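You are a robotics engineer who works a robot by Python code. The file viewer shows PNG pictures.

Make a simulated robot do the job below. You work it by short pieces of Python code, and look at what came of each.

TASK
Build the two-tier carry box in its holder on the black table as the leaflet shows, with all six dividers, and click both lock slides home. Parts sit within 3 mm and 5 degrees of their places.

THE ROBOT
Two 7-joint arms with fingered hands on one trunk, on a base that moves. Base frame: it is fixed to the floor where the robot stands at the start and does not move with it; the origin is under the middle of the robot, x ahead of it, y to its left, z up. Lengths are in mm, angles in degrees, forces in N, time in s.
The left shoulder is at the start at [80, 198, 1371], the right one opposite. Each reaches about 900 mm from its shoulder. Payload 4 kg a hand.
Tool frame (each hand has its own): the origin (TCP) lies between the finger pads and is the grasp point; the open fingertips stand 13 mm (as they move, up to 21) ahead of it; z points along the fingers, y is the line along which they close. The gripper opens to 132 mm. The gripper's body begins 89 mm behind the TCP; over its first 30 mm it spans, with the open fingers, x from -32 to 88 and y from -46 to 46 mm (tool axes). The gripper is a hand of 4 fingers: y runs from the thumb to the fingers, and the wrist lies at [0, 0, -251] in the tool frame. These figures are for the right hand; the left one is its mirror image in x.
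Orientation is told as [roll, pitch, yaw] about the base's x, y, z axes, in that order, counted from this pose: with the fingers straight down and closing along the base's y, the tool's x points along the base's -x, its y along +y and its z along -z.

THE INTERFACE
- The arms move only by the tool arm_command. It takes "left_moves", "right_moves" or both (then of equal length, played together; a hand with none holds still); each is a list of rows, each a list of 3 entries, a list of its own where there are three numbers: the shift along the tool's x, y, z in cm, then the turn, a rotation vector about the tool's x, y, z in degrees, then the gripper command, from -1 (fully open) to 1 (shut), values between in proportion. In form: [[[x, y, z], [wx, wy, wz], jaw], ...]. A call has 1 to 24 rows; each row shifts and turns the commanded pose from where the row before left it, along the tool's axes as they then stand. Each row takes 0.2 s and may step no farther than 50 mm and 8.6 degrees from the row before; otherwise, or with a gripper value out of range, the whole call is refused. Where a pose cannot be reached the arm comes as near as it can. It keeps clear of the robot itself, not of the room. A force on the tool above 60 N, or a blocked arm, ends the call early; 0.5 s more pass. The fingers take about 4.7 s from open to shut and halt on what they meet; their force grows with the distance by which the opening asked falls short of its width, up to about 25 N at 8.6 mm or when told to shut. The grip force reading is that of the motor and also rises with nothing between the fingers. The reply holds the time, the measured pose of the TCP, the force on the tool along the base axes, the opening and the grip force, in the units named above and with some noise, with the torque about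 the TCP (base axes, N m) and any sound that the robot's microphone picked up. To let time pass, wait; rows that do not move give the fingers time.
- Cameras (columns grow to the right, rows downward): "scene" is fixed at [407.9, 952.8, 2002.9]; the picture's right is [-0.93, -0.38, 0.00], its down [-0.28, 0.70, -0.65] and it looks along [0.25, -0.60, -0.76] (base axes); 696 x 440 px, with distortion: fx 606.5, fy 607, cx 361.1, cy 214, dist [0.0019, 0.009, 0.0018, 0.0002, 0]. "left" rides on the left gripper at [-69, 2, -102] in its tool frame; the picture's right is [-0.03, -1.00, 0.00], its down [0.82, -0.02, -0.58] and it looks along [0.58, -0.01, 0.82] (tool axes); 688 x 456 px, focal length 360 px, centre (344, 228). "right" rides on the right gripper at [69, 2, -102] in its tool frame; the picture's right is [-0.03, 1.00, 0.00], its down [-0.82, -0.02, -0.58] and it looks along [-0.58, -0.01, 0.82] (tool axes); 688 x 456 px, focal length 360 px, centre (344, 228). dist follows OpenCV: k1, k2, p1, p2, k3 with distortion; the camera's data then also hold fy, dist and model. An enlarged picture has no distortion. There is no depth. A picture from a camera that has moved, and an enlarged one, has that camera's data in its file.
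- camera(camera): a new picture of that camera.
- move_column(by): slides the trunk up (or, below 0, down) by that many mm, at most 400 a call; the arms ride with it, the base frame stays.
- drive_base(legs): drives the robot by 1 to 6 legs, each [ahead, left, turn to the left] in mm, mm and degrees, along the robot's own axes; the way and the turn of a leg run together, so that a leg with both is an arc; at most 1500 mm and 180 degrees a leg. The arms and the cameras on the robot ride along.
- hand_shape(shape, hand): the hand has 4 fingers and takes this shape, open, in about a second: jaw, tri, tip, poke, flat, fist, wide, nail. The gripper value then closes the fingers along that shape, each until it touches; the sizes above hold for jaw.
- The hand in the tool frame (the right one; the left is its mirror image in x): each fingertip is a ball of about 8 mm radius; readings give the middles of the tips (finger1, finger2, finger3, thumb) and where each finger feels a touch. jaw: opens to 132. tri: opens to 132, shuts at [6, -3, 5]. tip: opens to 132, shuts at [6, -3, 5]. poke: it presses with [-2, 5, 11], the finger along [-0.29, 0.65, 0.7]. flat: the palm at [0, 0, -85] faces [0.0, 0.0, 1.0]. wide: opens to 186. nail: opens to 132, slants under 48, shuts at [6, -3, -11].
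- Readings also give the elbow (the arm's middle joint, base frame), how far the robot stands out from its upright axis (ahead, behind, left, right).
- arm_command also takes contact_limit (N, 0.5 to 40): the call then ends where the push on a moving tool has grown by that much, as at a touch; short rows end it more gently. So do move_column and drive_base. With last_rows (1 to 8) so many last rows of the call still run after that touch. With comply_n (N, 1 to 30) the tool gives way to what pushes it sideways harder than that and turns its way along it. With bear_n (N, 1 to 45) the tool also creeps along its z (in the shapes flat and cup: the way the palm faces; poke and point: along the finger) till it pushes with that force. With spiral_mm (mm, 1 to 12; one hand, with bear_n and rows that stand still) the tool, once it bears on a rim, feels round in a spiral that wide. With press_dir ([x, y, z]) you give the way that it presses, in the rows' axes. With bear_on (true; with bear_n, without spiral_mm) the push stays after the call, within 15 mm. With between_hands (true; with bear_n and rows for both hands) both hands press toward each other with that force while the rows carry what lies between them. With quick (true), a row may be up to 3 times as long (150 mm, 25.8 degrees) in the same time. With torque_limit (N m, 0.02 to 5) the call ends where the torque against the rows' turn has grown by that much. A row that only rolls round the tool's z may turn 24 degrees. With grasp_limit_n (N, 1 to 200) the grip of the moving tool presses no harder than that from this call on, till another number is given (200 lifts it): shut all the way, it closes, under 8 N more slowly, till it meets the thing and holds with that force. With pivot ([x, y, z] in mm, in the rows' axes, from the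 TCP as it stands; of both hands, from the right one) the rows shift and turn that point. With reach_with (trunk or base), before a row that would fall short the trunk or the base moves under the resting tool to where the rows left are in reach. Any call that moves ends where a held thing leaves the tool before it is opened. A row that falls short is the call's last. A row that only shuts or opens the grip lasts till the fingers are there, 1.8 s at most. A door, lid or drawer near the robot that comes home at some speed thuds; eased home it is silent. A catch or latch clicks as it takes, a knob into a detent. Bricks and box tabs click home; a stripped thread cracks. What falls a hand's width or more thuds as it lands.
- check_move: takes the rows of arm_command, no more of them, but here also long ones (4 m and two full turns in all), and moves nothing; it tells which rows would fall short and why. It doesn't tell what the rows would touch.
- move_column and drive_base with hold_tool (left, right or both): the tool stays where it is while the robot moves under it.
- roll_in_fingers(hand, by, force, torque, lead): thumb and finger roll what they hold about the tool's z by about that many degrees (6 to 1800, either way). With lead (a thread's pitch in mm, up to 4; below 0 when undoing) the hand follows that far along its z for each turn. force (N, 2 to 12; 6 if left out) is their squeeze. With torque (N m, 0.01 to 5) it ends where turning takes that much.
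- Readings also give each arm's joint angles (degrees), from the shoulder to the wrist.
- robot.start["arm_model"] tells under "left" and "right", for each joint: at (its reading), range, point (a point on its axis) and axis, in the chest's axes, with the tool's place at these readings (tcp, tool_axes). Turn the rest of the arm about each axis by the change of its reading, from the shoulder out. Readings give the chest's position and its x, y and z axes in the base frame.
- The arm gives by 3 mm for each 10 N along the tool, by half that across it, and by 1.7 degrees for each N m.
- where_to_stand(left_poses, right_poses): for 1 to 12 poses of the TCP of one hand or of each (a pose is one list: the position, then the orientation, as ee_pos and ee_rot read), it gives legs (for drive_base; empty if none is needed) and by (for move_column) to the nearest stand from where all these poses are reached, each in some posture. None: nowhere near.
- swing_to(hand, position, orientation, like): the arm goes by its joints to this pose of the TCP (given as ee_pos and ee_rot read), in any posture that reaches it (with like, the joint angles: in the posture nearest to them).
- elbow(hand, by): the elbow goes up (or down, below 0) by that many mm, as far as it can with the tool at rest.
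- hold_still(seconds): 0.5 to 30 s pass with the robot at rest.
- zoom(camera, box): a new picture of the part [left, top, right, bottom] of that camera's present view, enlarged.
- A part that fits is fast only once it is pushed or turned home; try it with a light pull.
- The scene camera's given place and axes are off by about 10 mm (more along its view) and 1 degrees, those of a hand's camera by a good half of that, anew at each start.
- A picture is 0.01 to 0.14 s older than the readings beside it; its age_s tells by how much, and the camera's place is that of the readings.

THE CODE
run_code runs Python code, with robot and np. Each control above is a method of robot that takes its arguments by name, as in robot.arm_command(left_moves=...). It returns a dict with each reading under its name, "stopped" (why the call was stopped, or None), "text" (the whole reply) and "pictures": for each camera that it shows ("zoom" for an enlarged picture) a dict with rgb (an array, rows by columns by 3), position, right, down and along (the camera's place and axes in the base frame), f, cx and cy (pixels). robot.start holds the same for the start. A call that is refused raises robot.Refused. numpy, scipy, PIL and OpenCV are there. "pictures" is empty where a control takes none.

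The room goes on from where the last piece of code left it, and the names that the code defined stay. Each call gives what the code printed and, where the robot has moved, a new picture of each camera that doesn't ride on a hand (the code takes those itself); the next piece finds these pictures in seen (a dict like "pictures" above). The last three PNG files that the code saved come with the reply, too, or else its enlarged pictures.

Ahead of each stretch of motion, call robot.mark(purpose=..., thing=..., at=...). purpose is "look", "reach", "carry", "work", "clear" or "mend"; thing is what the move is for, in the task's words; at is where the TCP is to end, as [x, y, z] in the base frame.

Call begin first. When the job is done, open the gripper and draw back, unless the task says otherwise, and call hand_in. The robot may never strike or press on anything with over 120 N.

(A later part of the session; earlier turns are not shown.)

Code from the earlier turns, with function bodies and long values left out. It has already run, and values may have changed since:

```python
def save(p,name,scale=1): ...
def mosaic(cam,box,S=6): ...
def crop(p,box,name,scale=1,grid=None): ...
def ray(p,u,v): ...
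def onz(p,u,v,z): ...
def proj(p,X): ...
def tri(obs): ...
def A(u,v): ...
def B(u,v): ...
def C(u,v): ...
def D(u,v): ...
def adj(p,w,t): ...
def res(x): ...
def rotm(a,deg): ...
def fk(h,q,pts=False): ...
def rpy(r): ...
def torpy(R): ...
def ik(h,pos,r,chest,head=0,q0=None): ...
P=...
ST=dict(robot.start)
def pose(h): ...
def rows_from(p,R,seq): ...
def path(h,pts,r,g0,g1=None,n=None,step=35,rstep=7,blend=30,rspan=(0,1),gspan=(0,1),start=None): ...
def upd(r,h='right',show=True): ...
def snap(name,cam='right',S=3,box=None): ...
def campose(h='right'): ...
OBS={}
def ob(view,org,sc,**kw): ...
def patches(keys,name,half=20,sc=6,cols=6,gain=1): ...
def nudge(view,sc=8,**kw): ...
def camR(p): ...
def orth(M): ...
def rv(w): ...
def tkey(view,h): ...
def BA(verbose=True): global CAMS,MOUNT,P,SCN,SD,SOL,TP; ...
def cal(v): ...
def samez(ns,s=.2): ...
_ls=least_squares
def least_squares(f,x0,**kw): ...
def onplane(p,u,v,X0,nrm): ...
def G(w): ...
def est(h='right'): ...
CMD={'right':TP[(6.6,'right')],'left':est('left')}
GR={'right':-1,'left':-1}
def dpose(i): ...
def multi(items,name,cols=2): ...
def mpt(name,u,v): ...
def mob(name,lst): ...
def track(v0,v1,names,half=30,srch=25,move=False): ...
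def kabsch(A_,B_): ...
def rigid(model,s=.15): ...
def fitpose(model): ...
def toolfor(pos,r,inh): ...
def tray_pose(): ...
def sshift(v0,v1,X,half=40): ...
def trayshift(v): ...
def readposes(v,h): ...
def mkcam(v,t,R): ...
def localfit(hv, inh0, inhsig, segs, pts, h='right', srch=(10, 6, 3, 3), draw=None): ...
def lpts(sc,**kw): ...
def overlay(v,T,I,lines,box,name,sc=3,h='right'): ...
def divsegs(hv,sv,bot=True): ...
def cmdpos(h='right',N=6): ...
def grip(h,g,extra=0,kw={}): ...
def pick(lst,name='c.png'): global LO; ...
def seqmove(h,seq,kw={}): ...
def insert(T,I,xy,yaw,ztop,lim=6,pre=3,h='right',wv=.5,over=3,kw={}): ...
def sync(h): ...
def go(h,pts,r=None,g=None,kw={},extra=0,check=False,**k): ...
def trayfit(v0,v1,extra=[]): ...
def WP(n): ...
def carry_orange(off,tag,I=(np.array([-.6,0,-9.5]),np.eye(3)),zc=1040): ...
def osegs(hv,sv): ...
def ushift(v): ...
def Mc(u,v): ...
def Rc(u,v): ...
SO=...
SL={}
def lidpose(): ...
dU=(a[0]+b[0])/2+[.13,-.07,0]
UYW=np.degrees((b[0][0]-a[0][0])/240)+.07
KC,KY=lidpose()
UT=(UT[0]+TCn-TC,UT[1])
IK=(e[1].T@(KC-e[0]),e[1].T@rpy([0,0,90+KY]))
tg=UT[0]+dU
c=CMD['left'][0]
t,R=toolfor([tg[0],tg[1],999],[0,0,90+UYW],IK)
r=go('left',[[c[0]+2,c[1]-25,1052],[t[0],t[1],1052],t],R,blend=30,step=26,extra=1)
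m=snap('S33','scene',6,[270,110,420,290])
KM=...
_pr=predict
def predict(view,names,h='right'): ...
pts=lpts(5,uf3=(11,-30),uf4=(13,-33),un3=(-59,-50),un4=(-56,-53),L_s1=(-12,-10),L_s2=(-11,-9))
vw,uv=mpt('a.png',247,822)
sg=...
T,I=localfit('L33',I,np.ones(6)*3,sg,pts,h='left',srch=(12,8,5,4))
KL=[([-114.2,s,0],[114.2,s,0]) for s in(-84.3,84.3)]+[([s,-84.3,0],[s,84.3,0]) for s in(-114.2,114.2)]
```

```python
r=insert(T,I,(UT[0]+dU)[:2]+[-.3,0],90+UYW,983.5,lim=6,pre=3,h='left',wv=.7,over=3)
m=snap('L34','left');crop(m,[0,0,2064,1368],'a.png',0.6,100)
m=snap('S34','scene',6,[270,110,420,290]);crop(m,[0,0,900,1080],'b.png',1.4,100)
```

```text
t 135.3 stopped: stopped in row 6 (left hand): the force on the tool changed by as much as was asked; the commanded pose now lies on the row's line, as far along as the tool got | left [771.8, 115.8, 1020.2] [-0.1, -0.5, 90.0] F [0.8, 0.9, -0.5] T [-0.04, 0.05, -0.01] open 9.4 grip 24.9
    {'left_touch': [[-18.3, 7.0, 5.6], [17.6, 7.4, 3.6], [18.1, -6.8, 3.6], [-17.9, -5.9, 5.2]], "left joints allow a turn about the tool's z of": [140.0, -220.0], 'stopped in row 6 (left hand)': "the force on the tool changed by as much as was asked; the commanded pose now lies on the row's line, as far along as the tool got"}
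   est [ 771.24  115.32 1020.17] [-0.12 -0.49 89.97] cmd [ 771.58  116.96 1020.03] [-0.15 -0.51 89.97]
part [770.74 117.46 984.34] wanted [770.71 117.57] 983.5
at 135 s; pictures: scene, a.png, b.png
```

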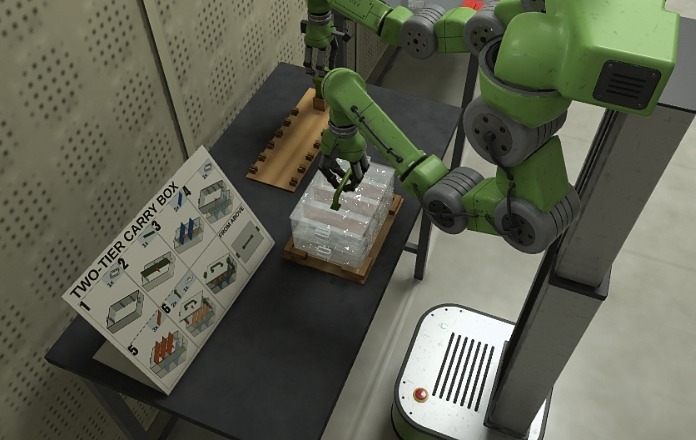

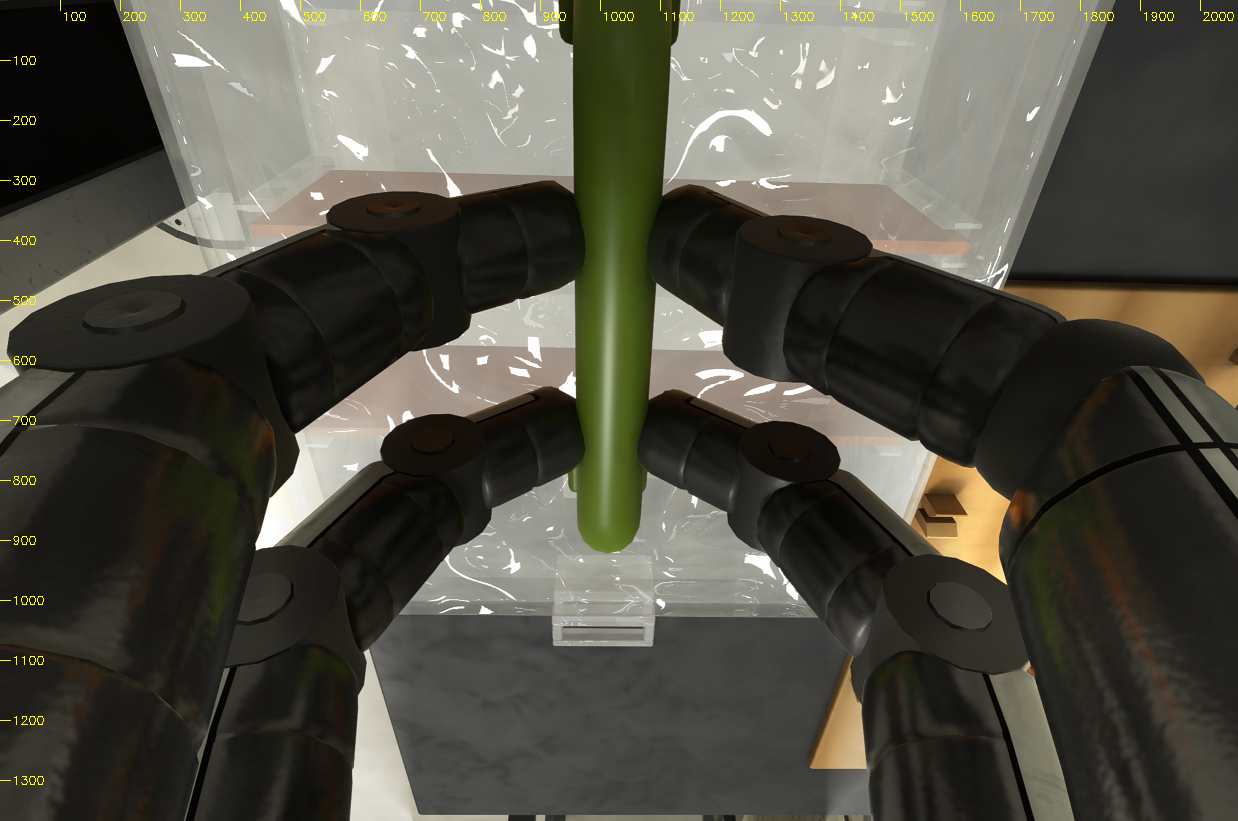

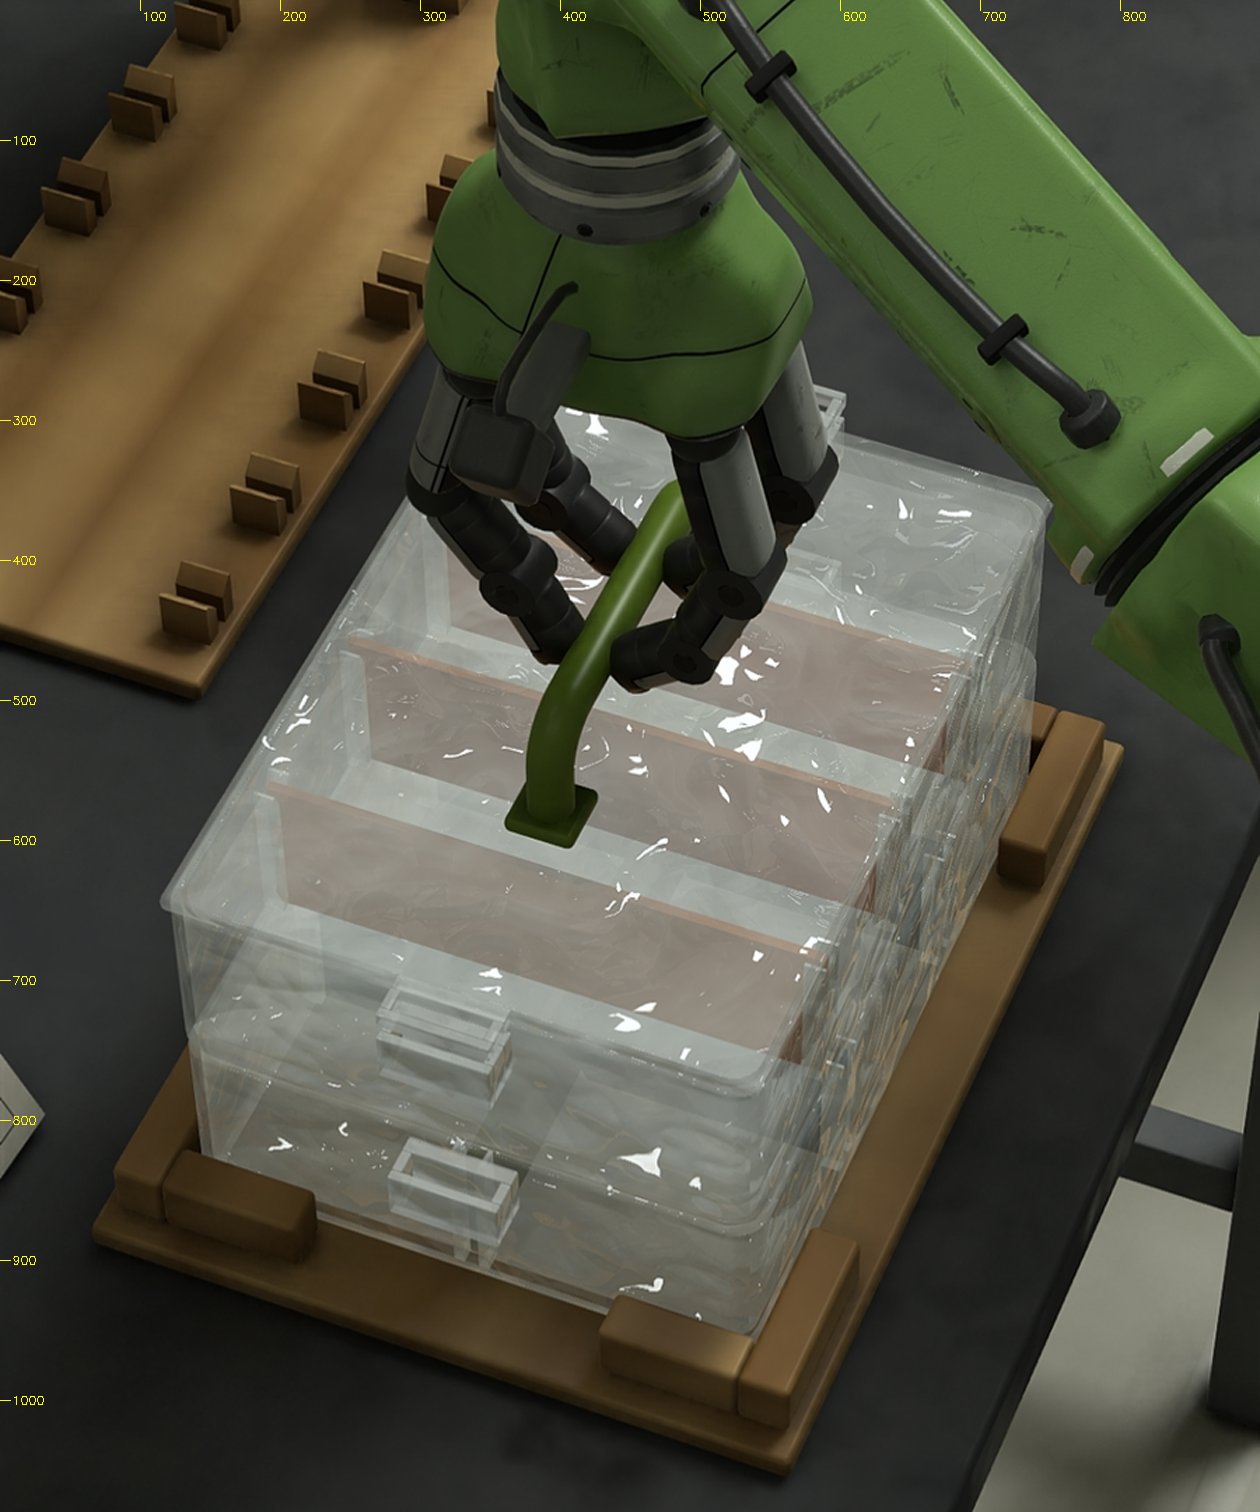

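```python
m=snap('R34');crop(m,[0,0,2064,1368],'a.png',0.8,100)
sync('right')
for pit in (0,-6,-10):
  for y in (-4,239):
    for z in (1092,1102,1112):
        rows=path('right',[[1000,-264,z],[771,y,z]],[0,pit,0],GR['right'],start=CMD['right'],rspan=(0,.2),n=20,blend=20)
        print(pit,y,z,robot.check_move(right_moves=rows)['text'].split('\n')[0][:170])
```

```text
sync right [ 996.51 -264.64  998.32] [0.3  0.07 0.03] cmd [ 995.74 -264.44 1000.02]
0 -4 1092 every row is in reach
0 -4 1102 every row is in reach
0 -4 1112 right hand would fall short: row 18, 20 (row 18: joint 3, 6 at its end (1 is at the shoulder); short by 11.0 mm and 0.0 degrees; no clear posture reaches the last pose fr
0 239 1092 right hand would fall short: row 14, 15, 16, 17, 18, 19, 20 (row 14: the arm would meet the other arm; short by 18.0 mm and 0.0 degrees; the last pose is in reach with th
0 239 1102 right hand would fall short: row 14, 15, 16, 17, 18, 19, 20 (row 14: the arm would meet the other arm; short by 15.0 mm and 0.0 degrees; the last pose is in reach with th
0 239 1112 right hand would fall short: row 14, 15, 16, 17, 18, 19, 20 (row 14: the arm would meet the other arm; short by 12.0 mm and 0.0 degrees; another posture of the arm reache
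-6 -4 1092 every row is in reach
-6 -4 1102 every row is in reach
-6 -4 1112 every row is in reach
-6 239 1092 right hand would fall short: row 14, 15, 16, 17, 18, 19, 20 (row 14: the arm would meet the other arm; short by 26.0 mm and 0.0 degrees; the last pose is in reach with th
-6 239 1102 right hand would fall short: row 14, 15, 16, 17, 18, 19, 20 (row 14: the arm would meet the other arm; short by 18.0 mm and 0.0 degrees; another posture of the arm reache
-6 239 1112 right hand would fall short: row 14, 15, 16, 17, 18, 19, 20 (row 14: the arm would meet the other arm; short by 16.0 mm and 0.0 degrees; another posture of the arm reache
-10 -4 1092 every row is in reach
-10 -4 1102 every row is in reach
-10 -4 1112 every row is in reach
-10 239 1092 right hand would fall short: row 14, 15, 16, 17, 18, 19, 20 (row 14: the arm would meet the other arm; short by 35.0 mm and 0.0 degrees; the last pose is in reach with th
-10 239 1102 right hand would fall short: row 14, 15, 16, 17, 18, 19, 20 (row 14: the arm would meet the other arm; short by 31.0 mm and 0.0 degrees; another posture of the arm reache
-10 239 1112 right hand would fall short: row 14, 15, 16, 17, 18, 19, 20 (row 14: the arm would meet the other arm; short by 25.0 mm and 0.0 degrees; another posture of the arm reache
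at 135 s; pictures: scene, a.png
```

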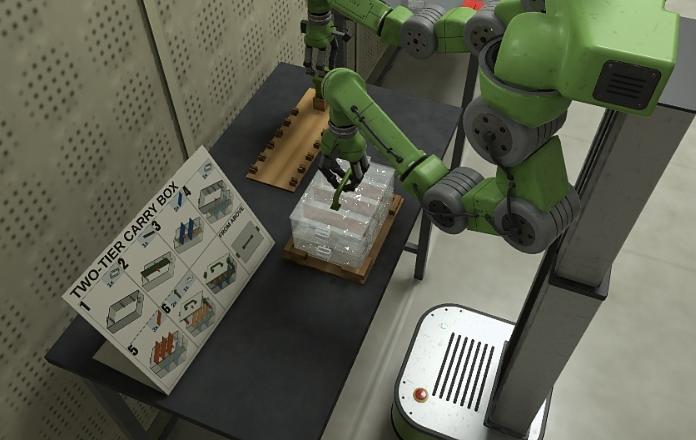

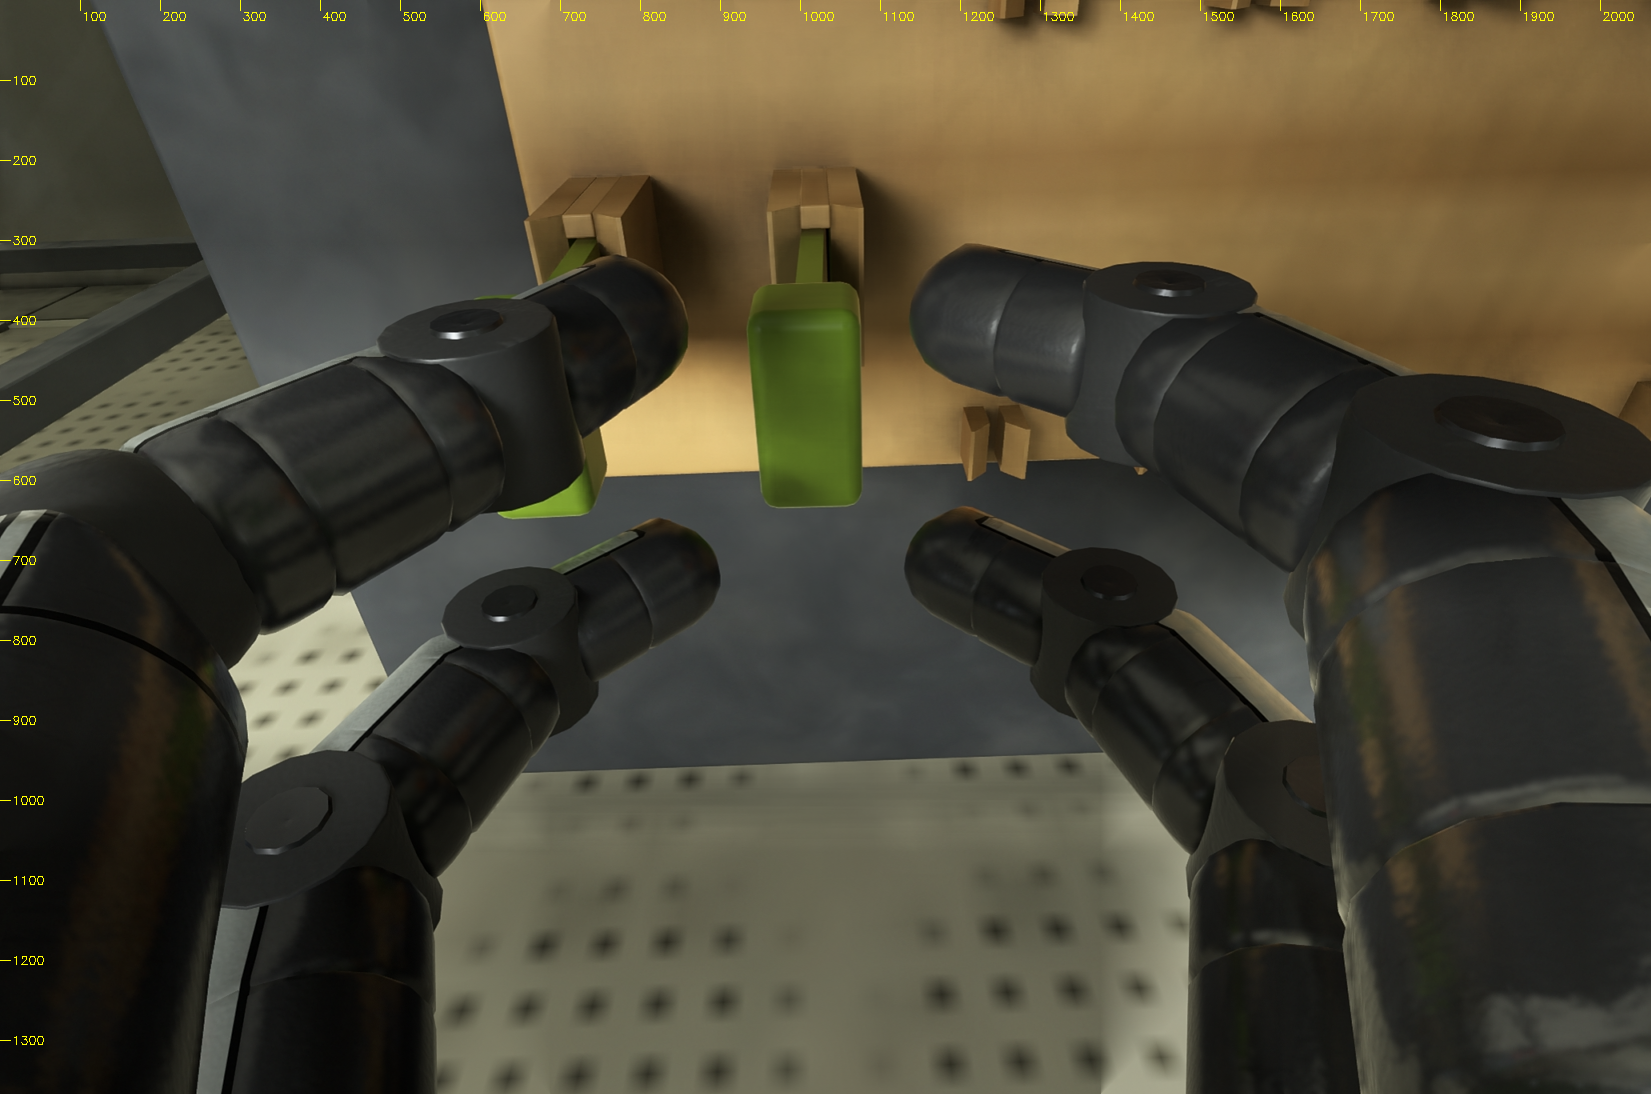

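```python
ob('R34',(0,0),.8,h1a=(767,211),h1b=(863,208),h2a=(525,221),h2b=(622,217))
pts=[('R34','w',P[n],OBS.pop(('R34',n))) for n in('h1a','h1b','h2a','h2b')]
T,_=localfit('R34',(np.zeros(3),np.eye(3)),np.ones(6),[],pts,srch=(1,))
c34=mkcam('R34',T[0]+T[1]@MOUNT['right'][0],T[1]@MOUNT['right'][1]);c0n,c2n=cal('M0'),cal('R2')
for k in SO: SO[k]=[(s,(c0n if c['cam']=='scene' else c2n,u,v)) for s,(c,u,v) in SO[k]]
SO[1]+=[(s,(c34,u/.8,v/.8)) for s,(u,v) in(((-1,-1,1),(746,322)),((-1,1,1),(861,319)),((1,-1,1),(762,509)),((1,1,1),(862,507)),((-1,-1,0),(757,283)),((-1,1,0),(858,280)))]
for k in SO:
    f=lambda x:np.concatenate([proj(c,x[:3]+np.array(s)*x[3:6])-[u,v] for s,(c,u,v) in SO[k]])
    s=_ls(f,[1004,-260,955,18,9,20]);SL[k]=s.x;print(k,s.x,s.fun.std())
robot.mark(purpose='clear',thing='lid',at=[545,540,1060])
r=grip('left',G(32));assert r['left_opening']>22
c=CMD['left'][0];Wl=[[c[0],c[1],1068],[740,380,1068],[545,540,1060]]
CMD['right']=(.6*cmdpos()+.4*T[0],T[1]);g1=np.array([SL[1][0],SL[1][1],SL[1][2]+SL[1][5]-2])
n=17
lr=path('left',Wl,[0,0,90],GR['left'],GR['left'],n=n,start=CMD['left'],blend=30)
rr=path('right',[g1+[0,0,22],g1],[0,0,.1],GR['right'],GR['right'],n=8,start=CMD['right'],rspan=(0,.4),blend=10)
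rr=[[[0,0,0],[0,0,0],GR['right']]]*(n-8)+rr
t=robot.check_move(left_moves=lr,right_moves=rr)['text'];print(t);assert t.startswith('every row')
robot.mark(purpose='reach',thing='lock slide',at=[float(v) for v in g1])
r=upd(robot.arm_command(left_moves=lr,right_moves=rr),'left');upd(r)
CMD['right']=(g1,rpy([0,0,.1]));CMD['left']=(np.array(Wl[-1],float),rpy([0,0,90]));print(g1,cmdpos(),est()[0])
m=snap('R35');crop(m,[0,0,2064,1368],'a.png',0.8,100)
m=snap('S35','scene',6,[270,20,420,290]);crop(m,[0,0,900,1620],'b.png',1.1,100)
```

```text
edge res []
pt res [[0.2, 0.3], [0.4, -0.0], [0.2, -0.2], [-0.7, -0.0]]
tool [ 996.34 -264.34  998.58] [0.31 0.08 0.03] d [ 0.    0.   -0.01 -0.17  0.31  0.26] | inh [0. 0. 0.] [0. 0. 0.] | obj [ 996.34 -264.34  998.58] [0.31 0.08 0.03]
1 [1005.48 -264.16  948.39   17.24    8.67   17.04] 1.7078512450842993
2 [1005.21 -311.34  948.85   17.26    8.22   16.34] 1.2155354912609013
t 136.6 stopped: None | left [771.4, 115.7, 1020.2] [-0.1, -0.5, 90.0] F [0.6, 0.1, -0.8] T [-0.01, 0.0, 0.0] open 33.2 grip 0.1
    {'left_mean force': [0.23, 0.33, 0.5], 'right_mean force': [-0.17, -0.23, -0.34], "left joints allow a turn about the tool's z of": [140.0, -220.0]}
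left hand would fall short: row 8, 9, 10, 11, 12, 13, 14, 15, 16, 17 (row 8: the arm would meet the robot's body; short by 38.0 mm and 0.0 degrees; another posture of the arm reaches the last pose; with reach_with the robot looks for a place from which the rows are in reach)
left fingertips at the last pose, as now bent (base frame): [[524.0, 560.0, 1054.0], [523.0, 524.0, 1054.0], [571.0, 523.0, 1054.0], [571.0, 559.0, 1054.0]]
right fingertips at the last pose, as now bent (base frame): [[987.0, -243.0, 959.0], [1023.0, -243.0, 959.0], [1023.0, -285.0, 959.0], [987.0, -285.0, 959.0]]
Traceback (most recent call last):
  File "code71", line 18, in <module>
    t=robot.check_move(left_moves=lr,right_moves=rr)['text'];print(t);assert t.startswith('every row')
                                                                             ~~~~~~~~~~~~^^^^^^^^^^^^^
AssertionError
at 137 s; pictures: scene
```

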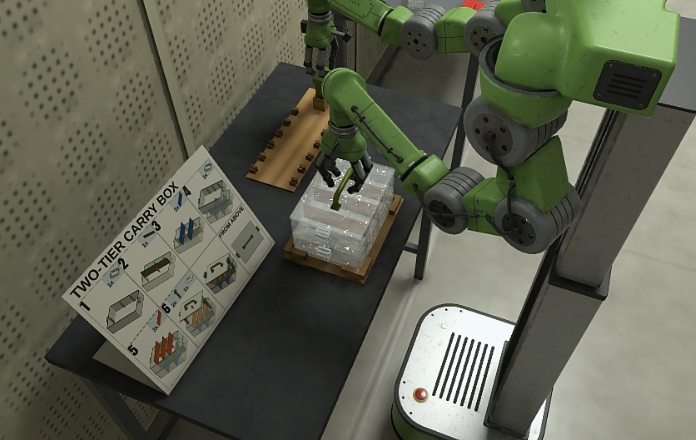

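```python
Wl=[[c[0],c[1],1058],[800,300,1052],[750,480,1030],[560,595,1010]];n=19
lr=path('left',Wl,[0,0,90],GR['left'],GR['left'],n=n,start=CMD['left'],blend=60)
rr=path('right',[g1+[0,0,22],g1],[0,0,.1],GR['right'],GR['right'],n=8,start=CMD['right'],rspan=(0,.4),blend=10)
rr=[[[0,0,0],[0,0,0],GR['right']]]*(n-8)+rr
t=robot.check_move(left_moves=lr,right_moves=rr)['text'];print(t);assert t.startswith('every row')
robot.mark(purpose='reach',thing='lock slide',at=[float(v) for v in g1])
r=upd(robot.arm_command(left_moves=lr,right_moves=rr),'left');upd(r)
CMD['right']=(g1,rpy([0,0,.1]));CMD['left']=(np.array(Wl[-1],float),rpy([0,0,90]));print(g1,cmdpos(),est()[0])
m=snap('R35');crop(m,[0,0,2064,1368],'a.png',0.8,100)
m=snap('S35','scene',6,[270,20,420,290]);crop(m,[0,0,900,1620],'b.png',1.1,100)
```

```text
every row is in reach
left fingertips at the last pose, as now bent (base frame): [[539.0, 614.0, 1004.0], [538.0, 578.0, 1004.0], [586.0, 578.0, 1004.0], [586.0, 614.0, 1004.0]]
right fingertips at the last pose, as now bent (base frame): [[987.0, -243.0, 959.0], [1023.0, -243.0, 959.0], [1023.0, -285.0, 959.0], [987.0, -285.0, 959.0]]
t 141.7 stopped: None | left [562.5, 596.2, 1008.5] [0.0, 0.2, 89.5] F [0.0, -0.2, 0.1] T [0.02, 0.0, -0.01] open 33.3 grip 0.0
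    {"left joints allow a turn about the tool's z of": [50.0, -310.0], "right joints allow a turn about the tool's z of": [130.0, -220.0]}
t 141.7 stopped: None | right [1005.4, -264.0, 964.6] [-0.2, -0.1, 0.0] F [0.5, 0.1, 0.2] T [0.0, -0.04, 0.02] open 27.2 grip 0.1
    {"left joints allow a turn about the tool's z of": [50.0, -310.0], "right joints allow a turn about the tool's z of": [130.0, -220.0]}
[1005.48 -264.16  963.43] [1005.32 -264.41  963.93] [1005.84 -263.82  964.07]
at 142 s; pictures: scene, a.png, b.png
```

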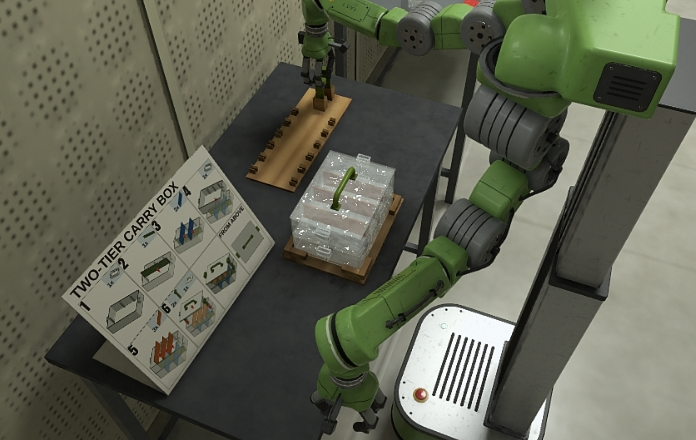

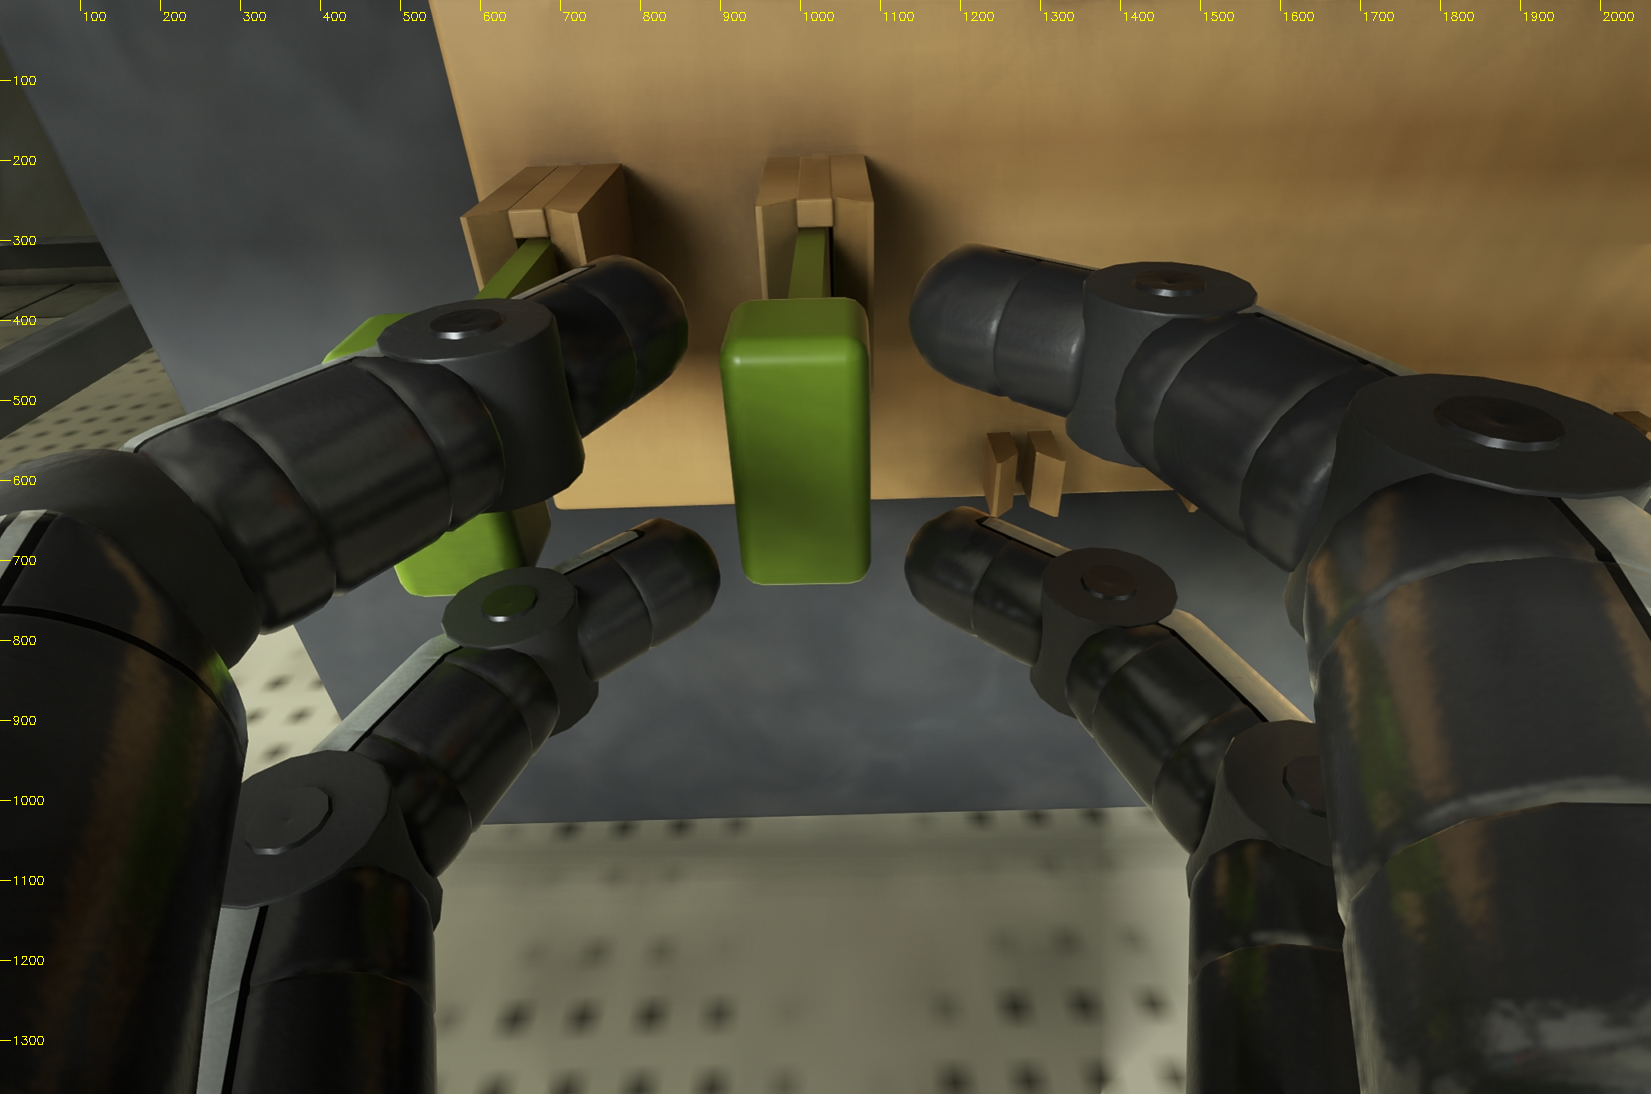

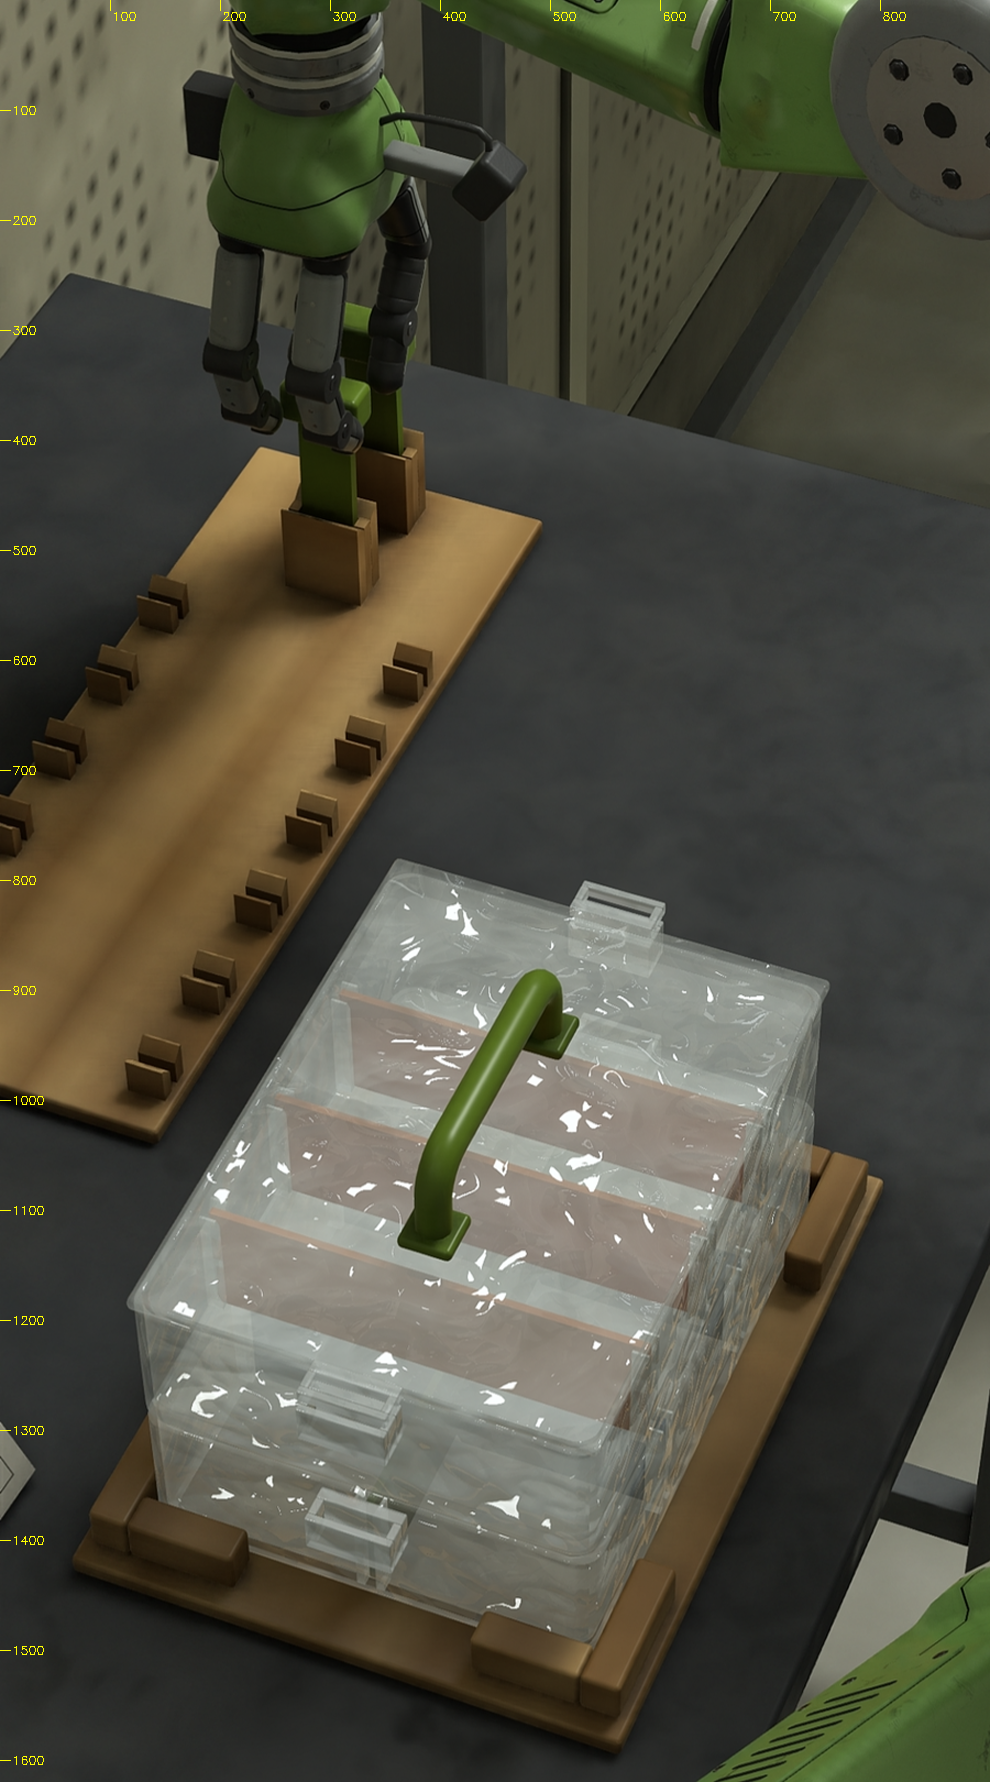

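```python
ct=mkcam('R35',*MOUNT['right'])
for zz in (-1,-2): print([onplane(ct,u/.8,v/.8,[0,0,zz],[0,0,1]) for u,v in((718,358),(869,354),(743,586),(871,583))])
print([onplane(ct,u/.8,v/.8,[0,0,15],[0,0,1]) for u,v in((735,300),(864,296))])
multi([('S35',(500,790),130,110,7),('S35',(250,1225),130,110,7)],'a.png')
c31=cal('L31');Rk=rpy([0,0,90+KY])
print('hole',[Rk.T@(onz(c31,900+u/4,820+v/4,KC[2])-KC) for u,v in((178,234),(645,240),(177,322),(645,329))])
```

```text
[array([16.18, -9.48, -1.  ]), array([16.02,  8.06, -1.  ]), array([-17.18,  -9.47,  -1.  ]), array([-17.39,   8.23,  -1.  ])]
[array([16.59, -9.35, -2.  ]), array([16.43,  8.01, -2.  ]), array([-16.42,  -9.33,  -2.  ]), array([-16.63,   8.18,  -2.  ])]
[array([17.51, -8.55, 15.  ]), array([17.43,  8.28, 15.  ])]
hole [array([118.75,  12.89,   0.  ]), array([118.81, -12.84,   0.  ]), array([125.64,  13.06,   0.  ]), array([125.8 , -13.16,   0.  ])]
at 142 s; pictures: a.png
```

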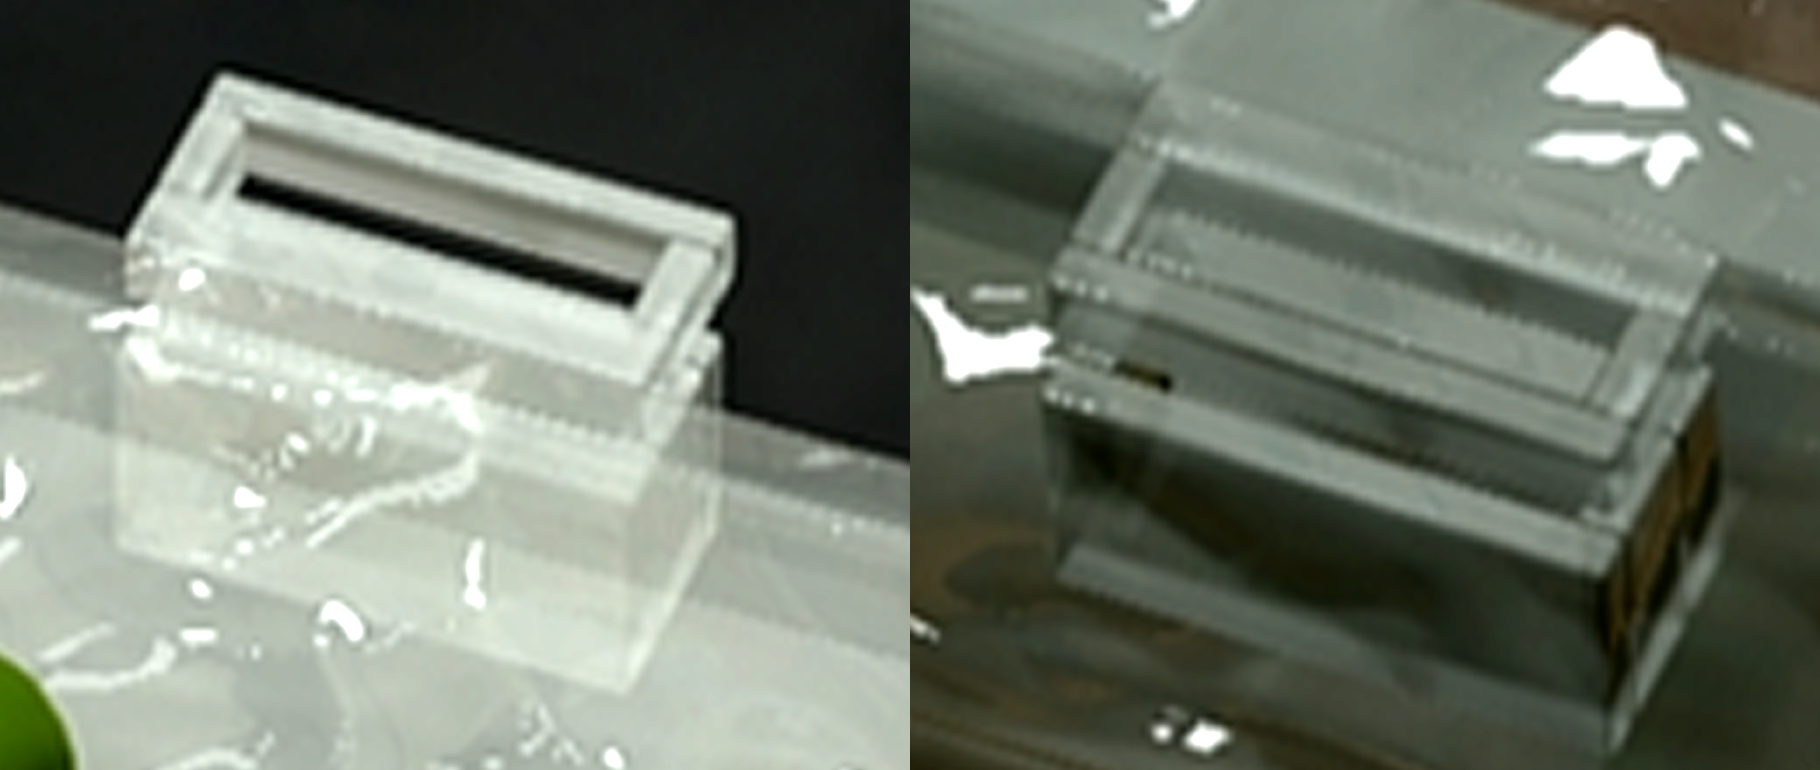

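```python
cs=cal('S35');lp={}
for n,u,v in [('ka',220,68),('kb',738,217),('kc',122,245),('kd',642,392),('ke',1160,78),('kf',1720,258),('kg',1050,282),('kh',1615,462)]: lp[n]=mpt('a.png',u,v)[1]
ZL=984.0
s=_ls(lambda x:np.concatenate([proj(cs,np.r_[x[:2],ZL]+rpy([0,0,90+x[2]])@KM[n])-lp[n] for n in lp]),[771,117,0]);print(s.x,s.fun.std())
LID=(np.r_[s.x[:2],ZL],rpy([0,0,90+s.x[2]]));LY=s.x[2]
HL=LID[0]+LID[1]@[-122.25,0,0];HR=LID[0]+LID[1]@[122.25,0,0];print(HL,HR)
print('upper loop L',[onz(cs,*mpt('a.png',u,v)[1],976) for u,v in((1040,398),(1607,577))],'lower',P['qc'],P['qd'])
r=grip('right',1);print(r['right_fingertips'])
m=snap('R36');crop(m,[500,150,1500,900],'a.png',1.2,100)
m=snap('S36','scene',6,[270,40,386,120]);crop(m,[100,100,500,450],'b.png',3,100)
```

```text
[770.77 116.58   0.25] 0.6461815883745089
[770.24 238.83 984.  ] [771.31  -5.67 984.  ]
upper loop L [array([786.17, 246.9 , 976.  ]), array([754.3 , 246.54, 976.  ])] lower [785.6  247.37 915.98] [753.69 247.23 915.94]
t 143.1 stopped: None | right [1005.8, -263.9, 963.3] [-0.2, 0.0, 0.1] F [0.8, 1.9, -0.7] T [0.03, 0.03, 0.04] open 13.7 grip 24.6
    {'left_mean force': [0.11, 0.12, -0.21], 'right_mean force': [-0.04, 0.63, -0.01], 'right_touch': [[17.8, 11.1, 4.1], [-17.7, 8.4, 5.1], [-17.2, -8.4, 3.9], [18.0, -6.5, 4.6]], "right joints allow a turn about the tool's z of": [130.0, -220.0]}
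[[18.4, 15.6, 3.9], [-17.9, 12.6, 5.3], [-17.7, -14.5, 3.2], [18.2, -11.3, 4.4]]
at 143 s; pictures: scene, a.png, b.png
```

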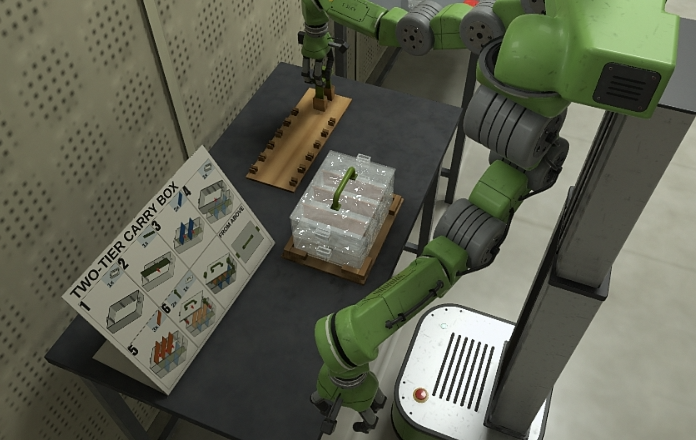

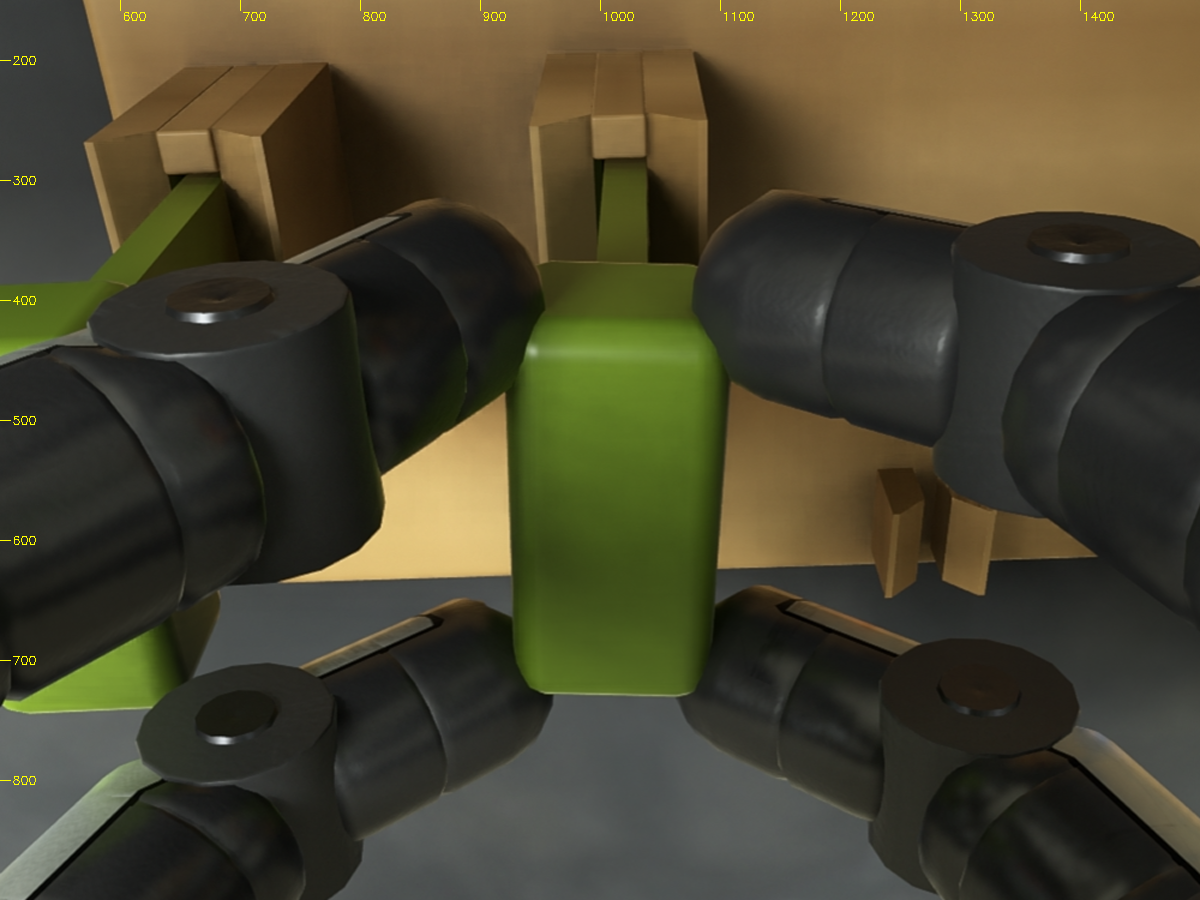

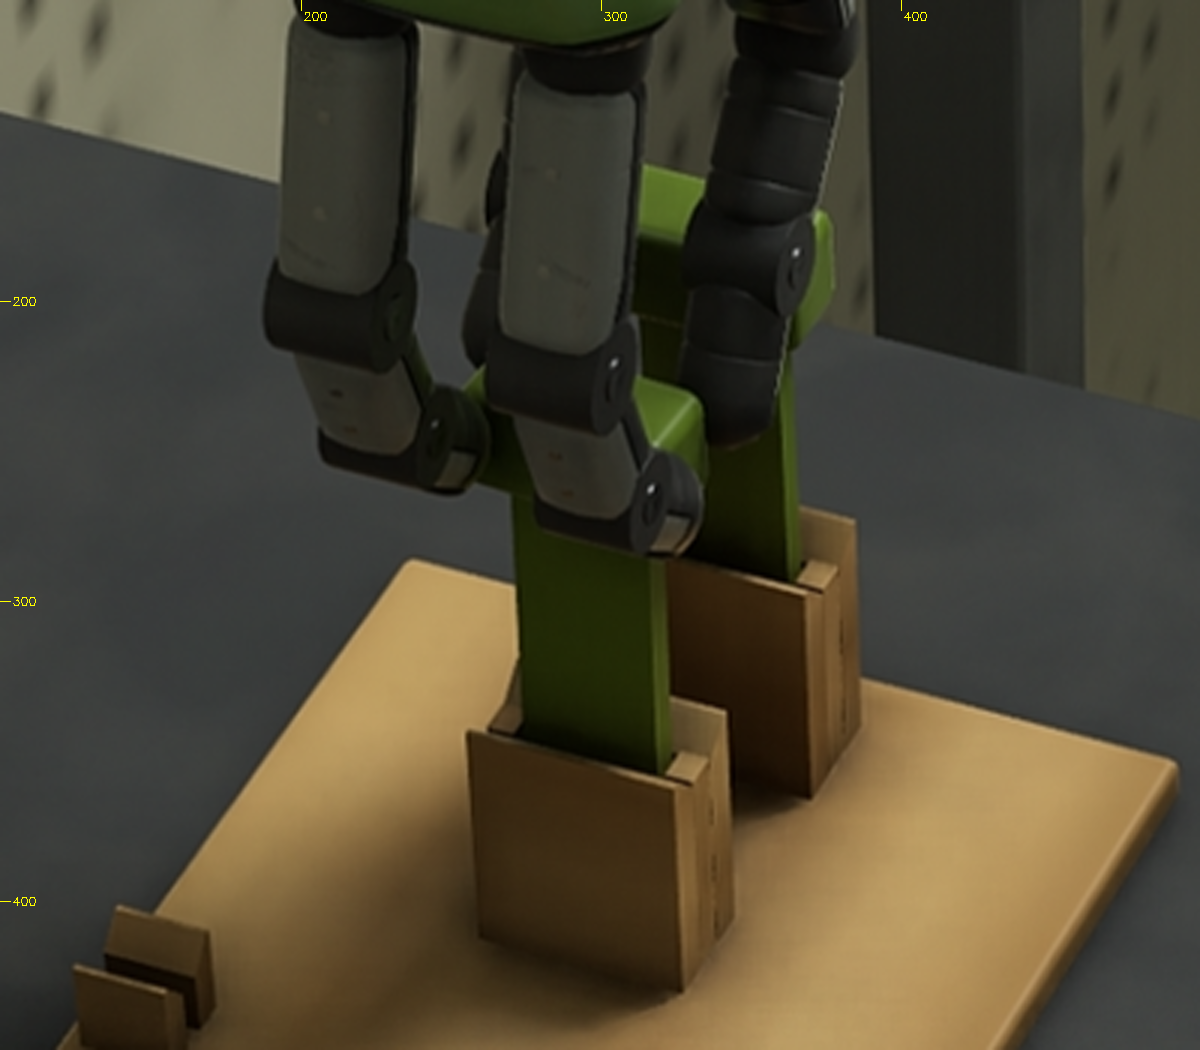

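```python
robot.mark(purpose='carry',thing='lock slide',at=[float(HL[0]),float(HL[1]),1098])
CMD['right']=(cmdpos(),CMD['right'][1]);c=CMD['right'][0]
r=go('right',[[c[0],c[1]+.5,1060],[960,-150,1110],[840,HL[1]-25,1110],[HL[0],HL[1]-1,1098]],[0,0,2.5],None,rspan=(.25,.9),blend=40,step=30,extra=2)
print(cmdpos(),r['right_fingertips'])
m=snap('R37');crop(m,[0,0,2064,1368],'a.png',0.7,100)
m=snap('S37','scene',6,[270,110,420,290]);crop(m,[0,100,700,1000],'b.png',1.6,100)
m=snap('R37z','right',6,[270,20,410,160]);save(m,'c.png',1.4)
```

```text
Traceback (most recent call last):
  File "code75", line 3, in <module>
    r=go('right',[[c[0],c[1]+.5,1060],[960,-150,1110],[840,HL[1]-25,1110],[HL[0],HL[1]-1,1098]],[0,0,2.5],None,rspan=(.25,.9),blend=40,step=30,extra=2)
  File "code43", line 9, in go
    t=robot.check_move(**{h+'_moves':rows})['text']
      ~~~~~~~~~~~~~~~~^^^^^^^^^^^^^^^^^^^^^
Refused: the rows must be a list of 1 to 24 entries
at 143 s; pictures: scene
```

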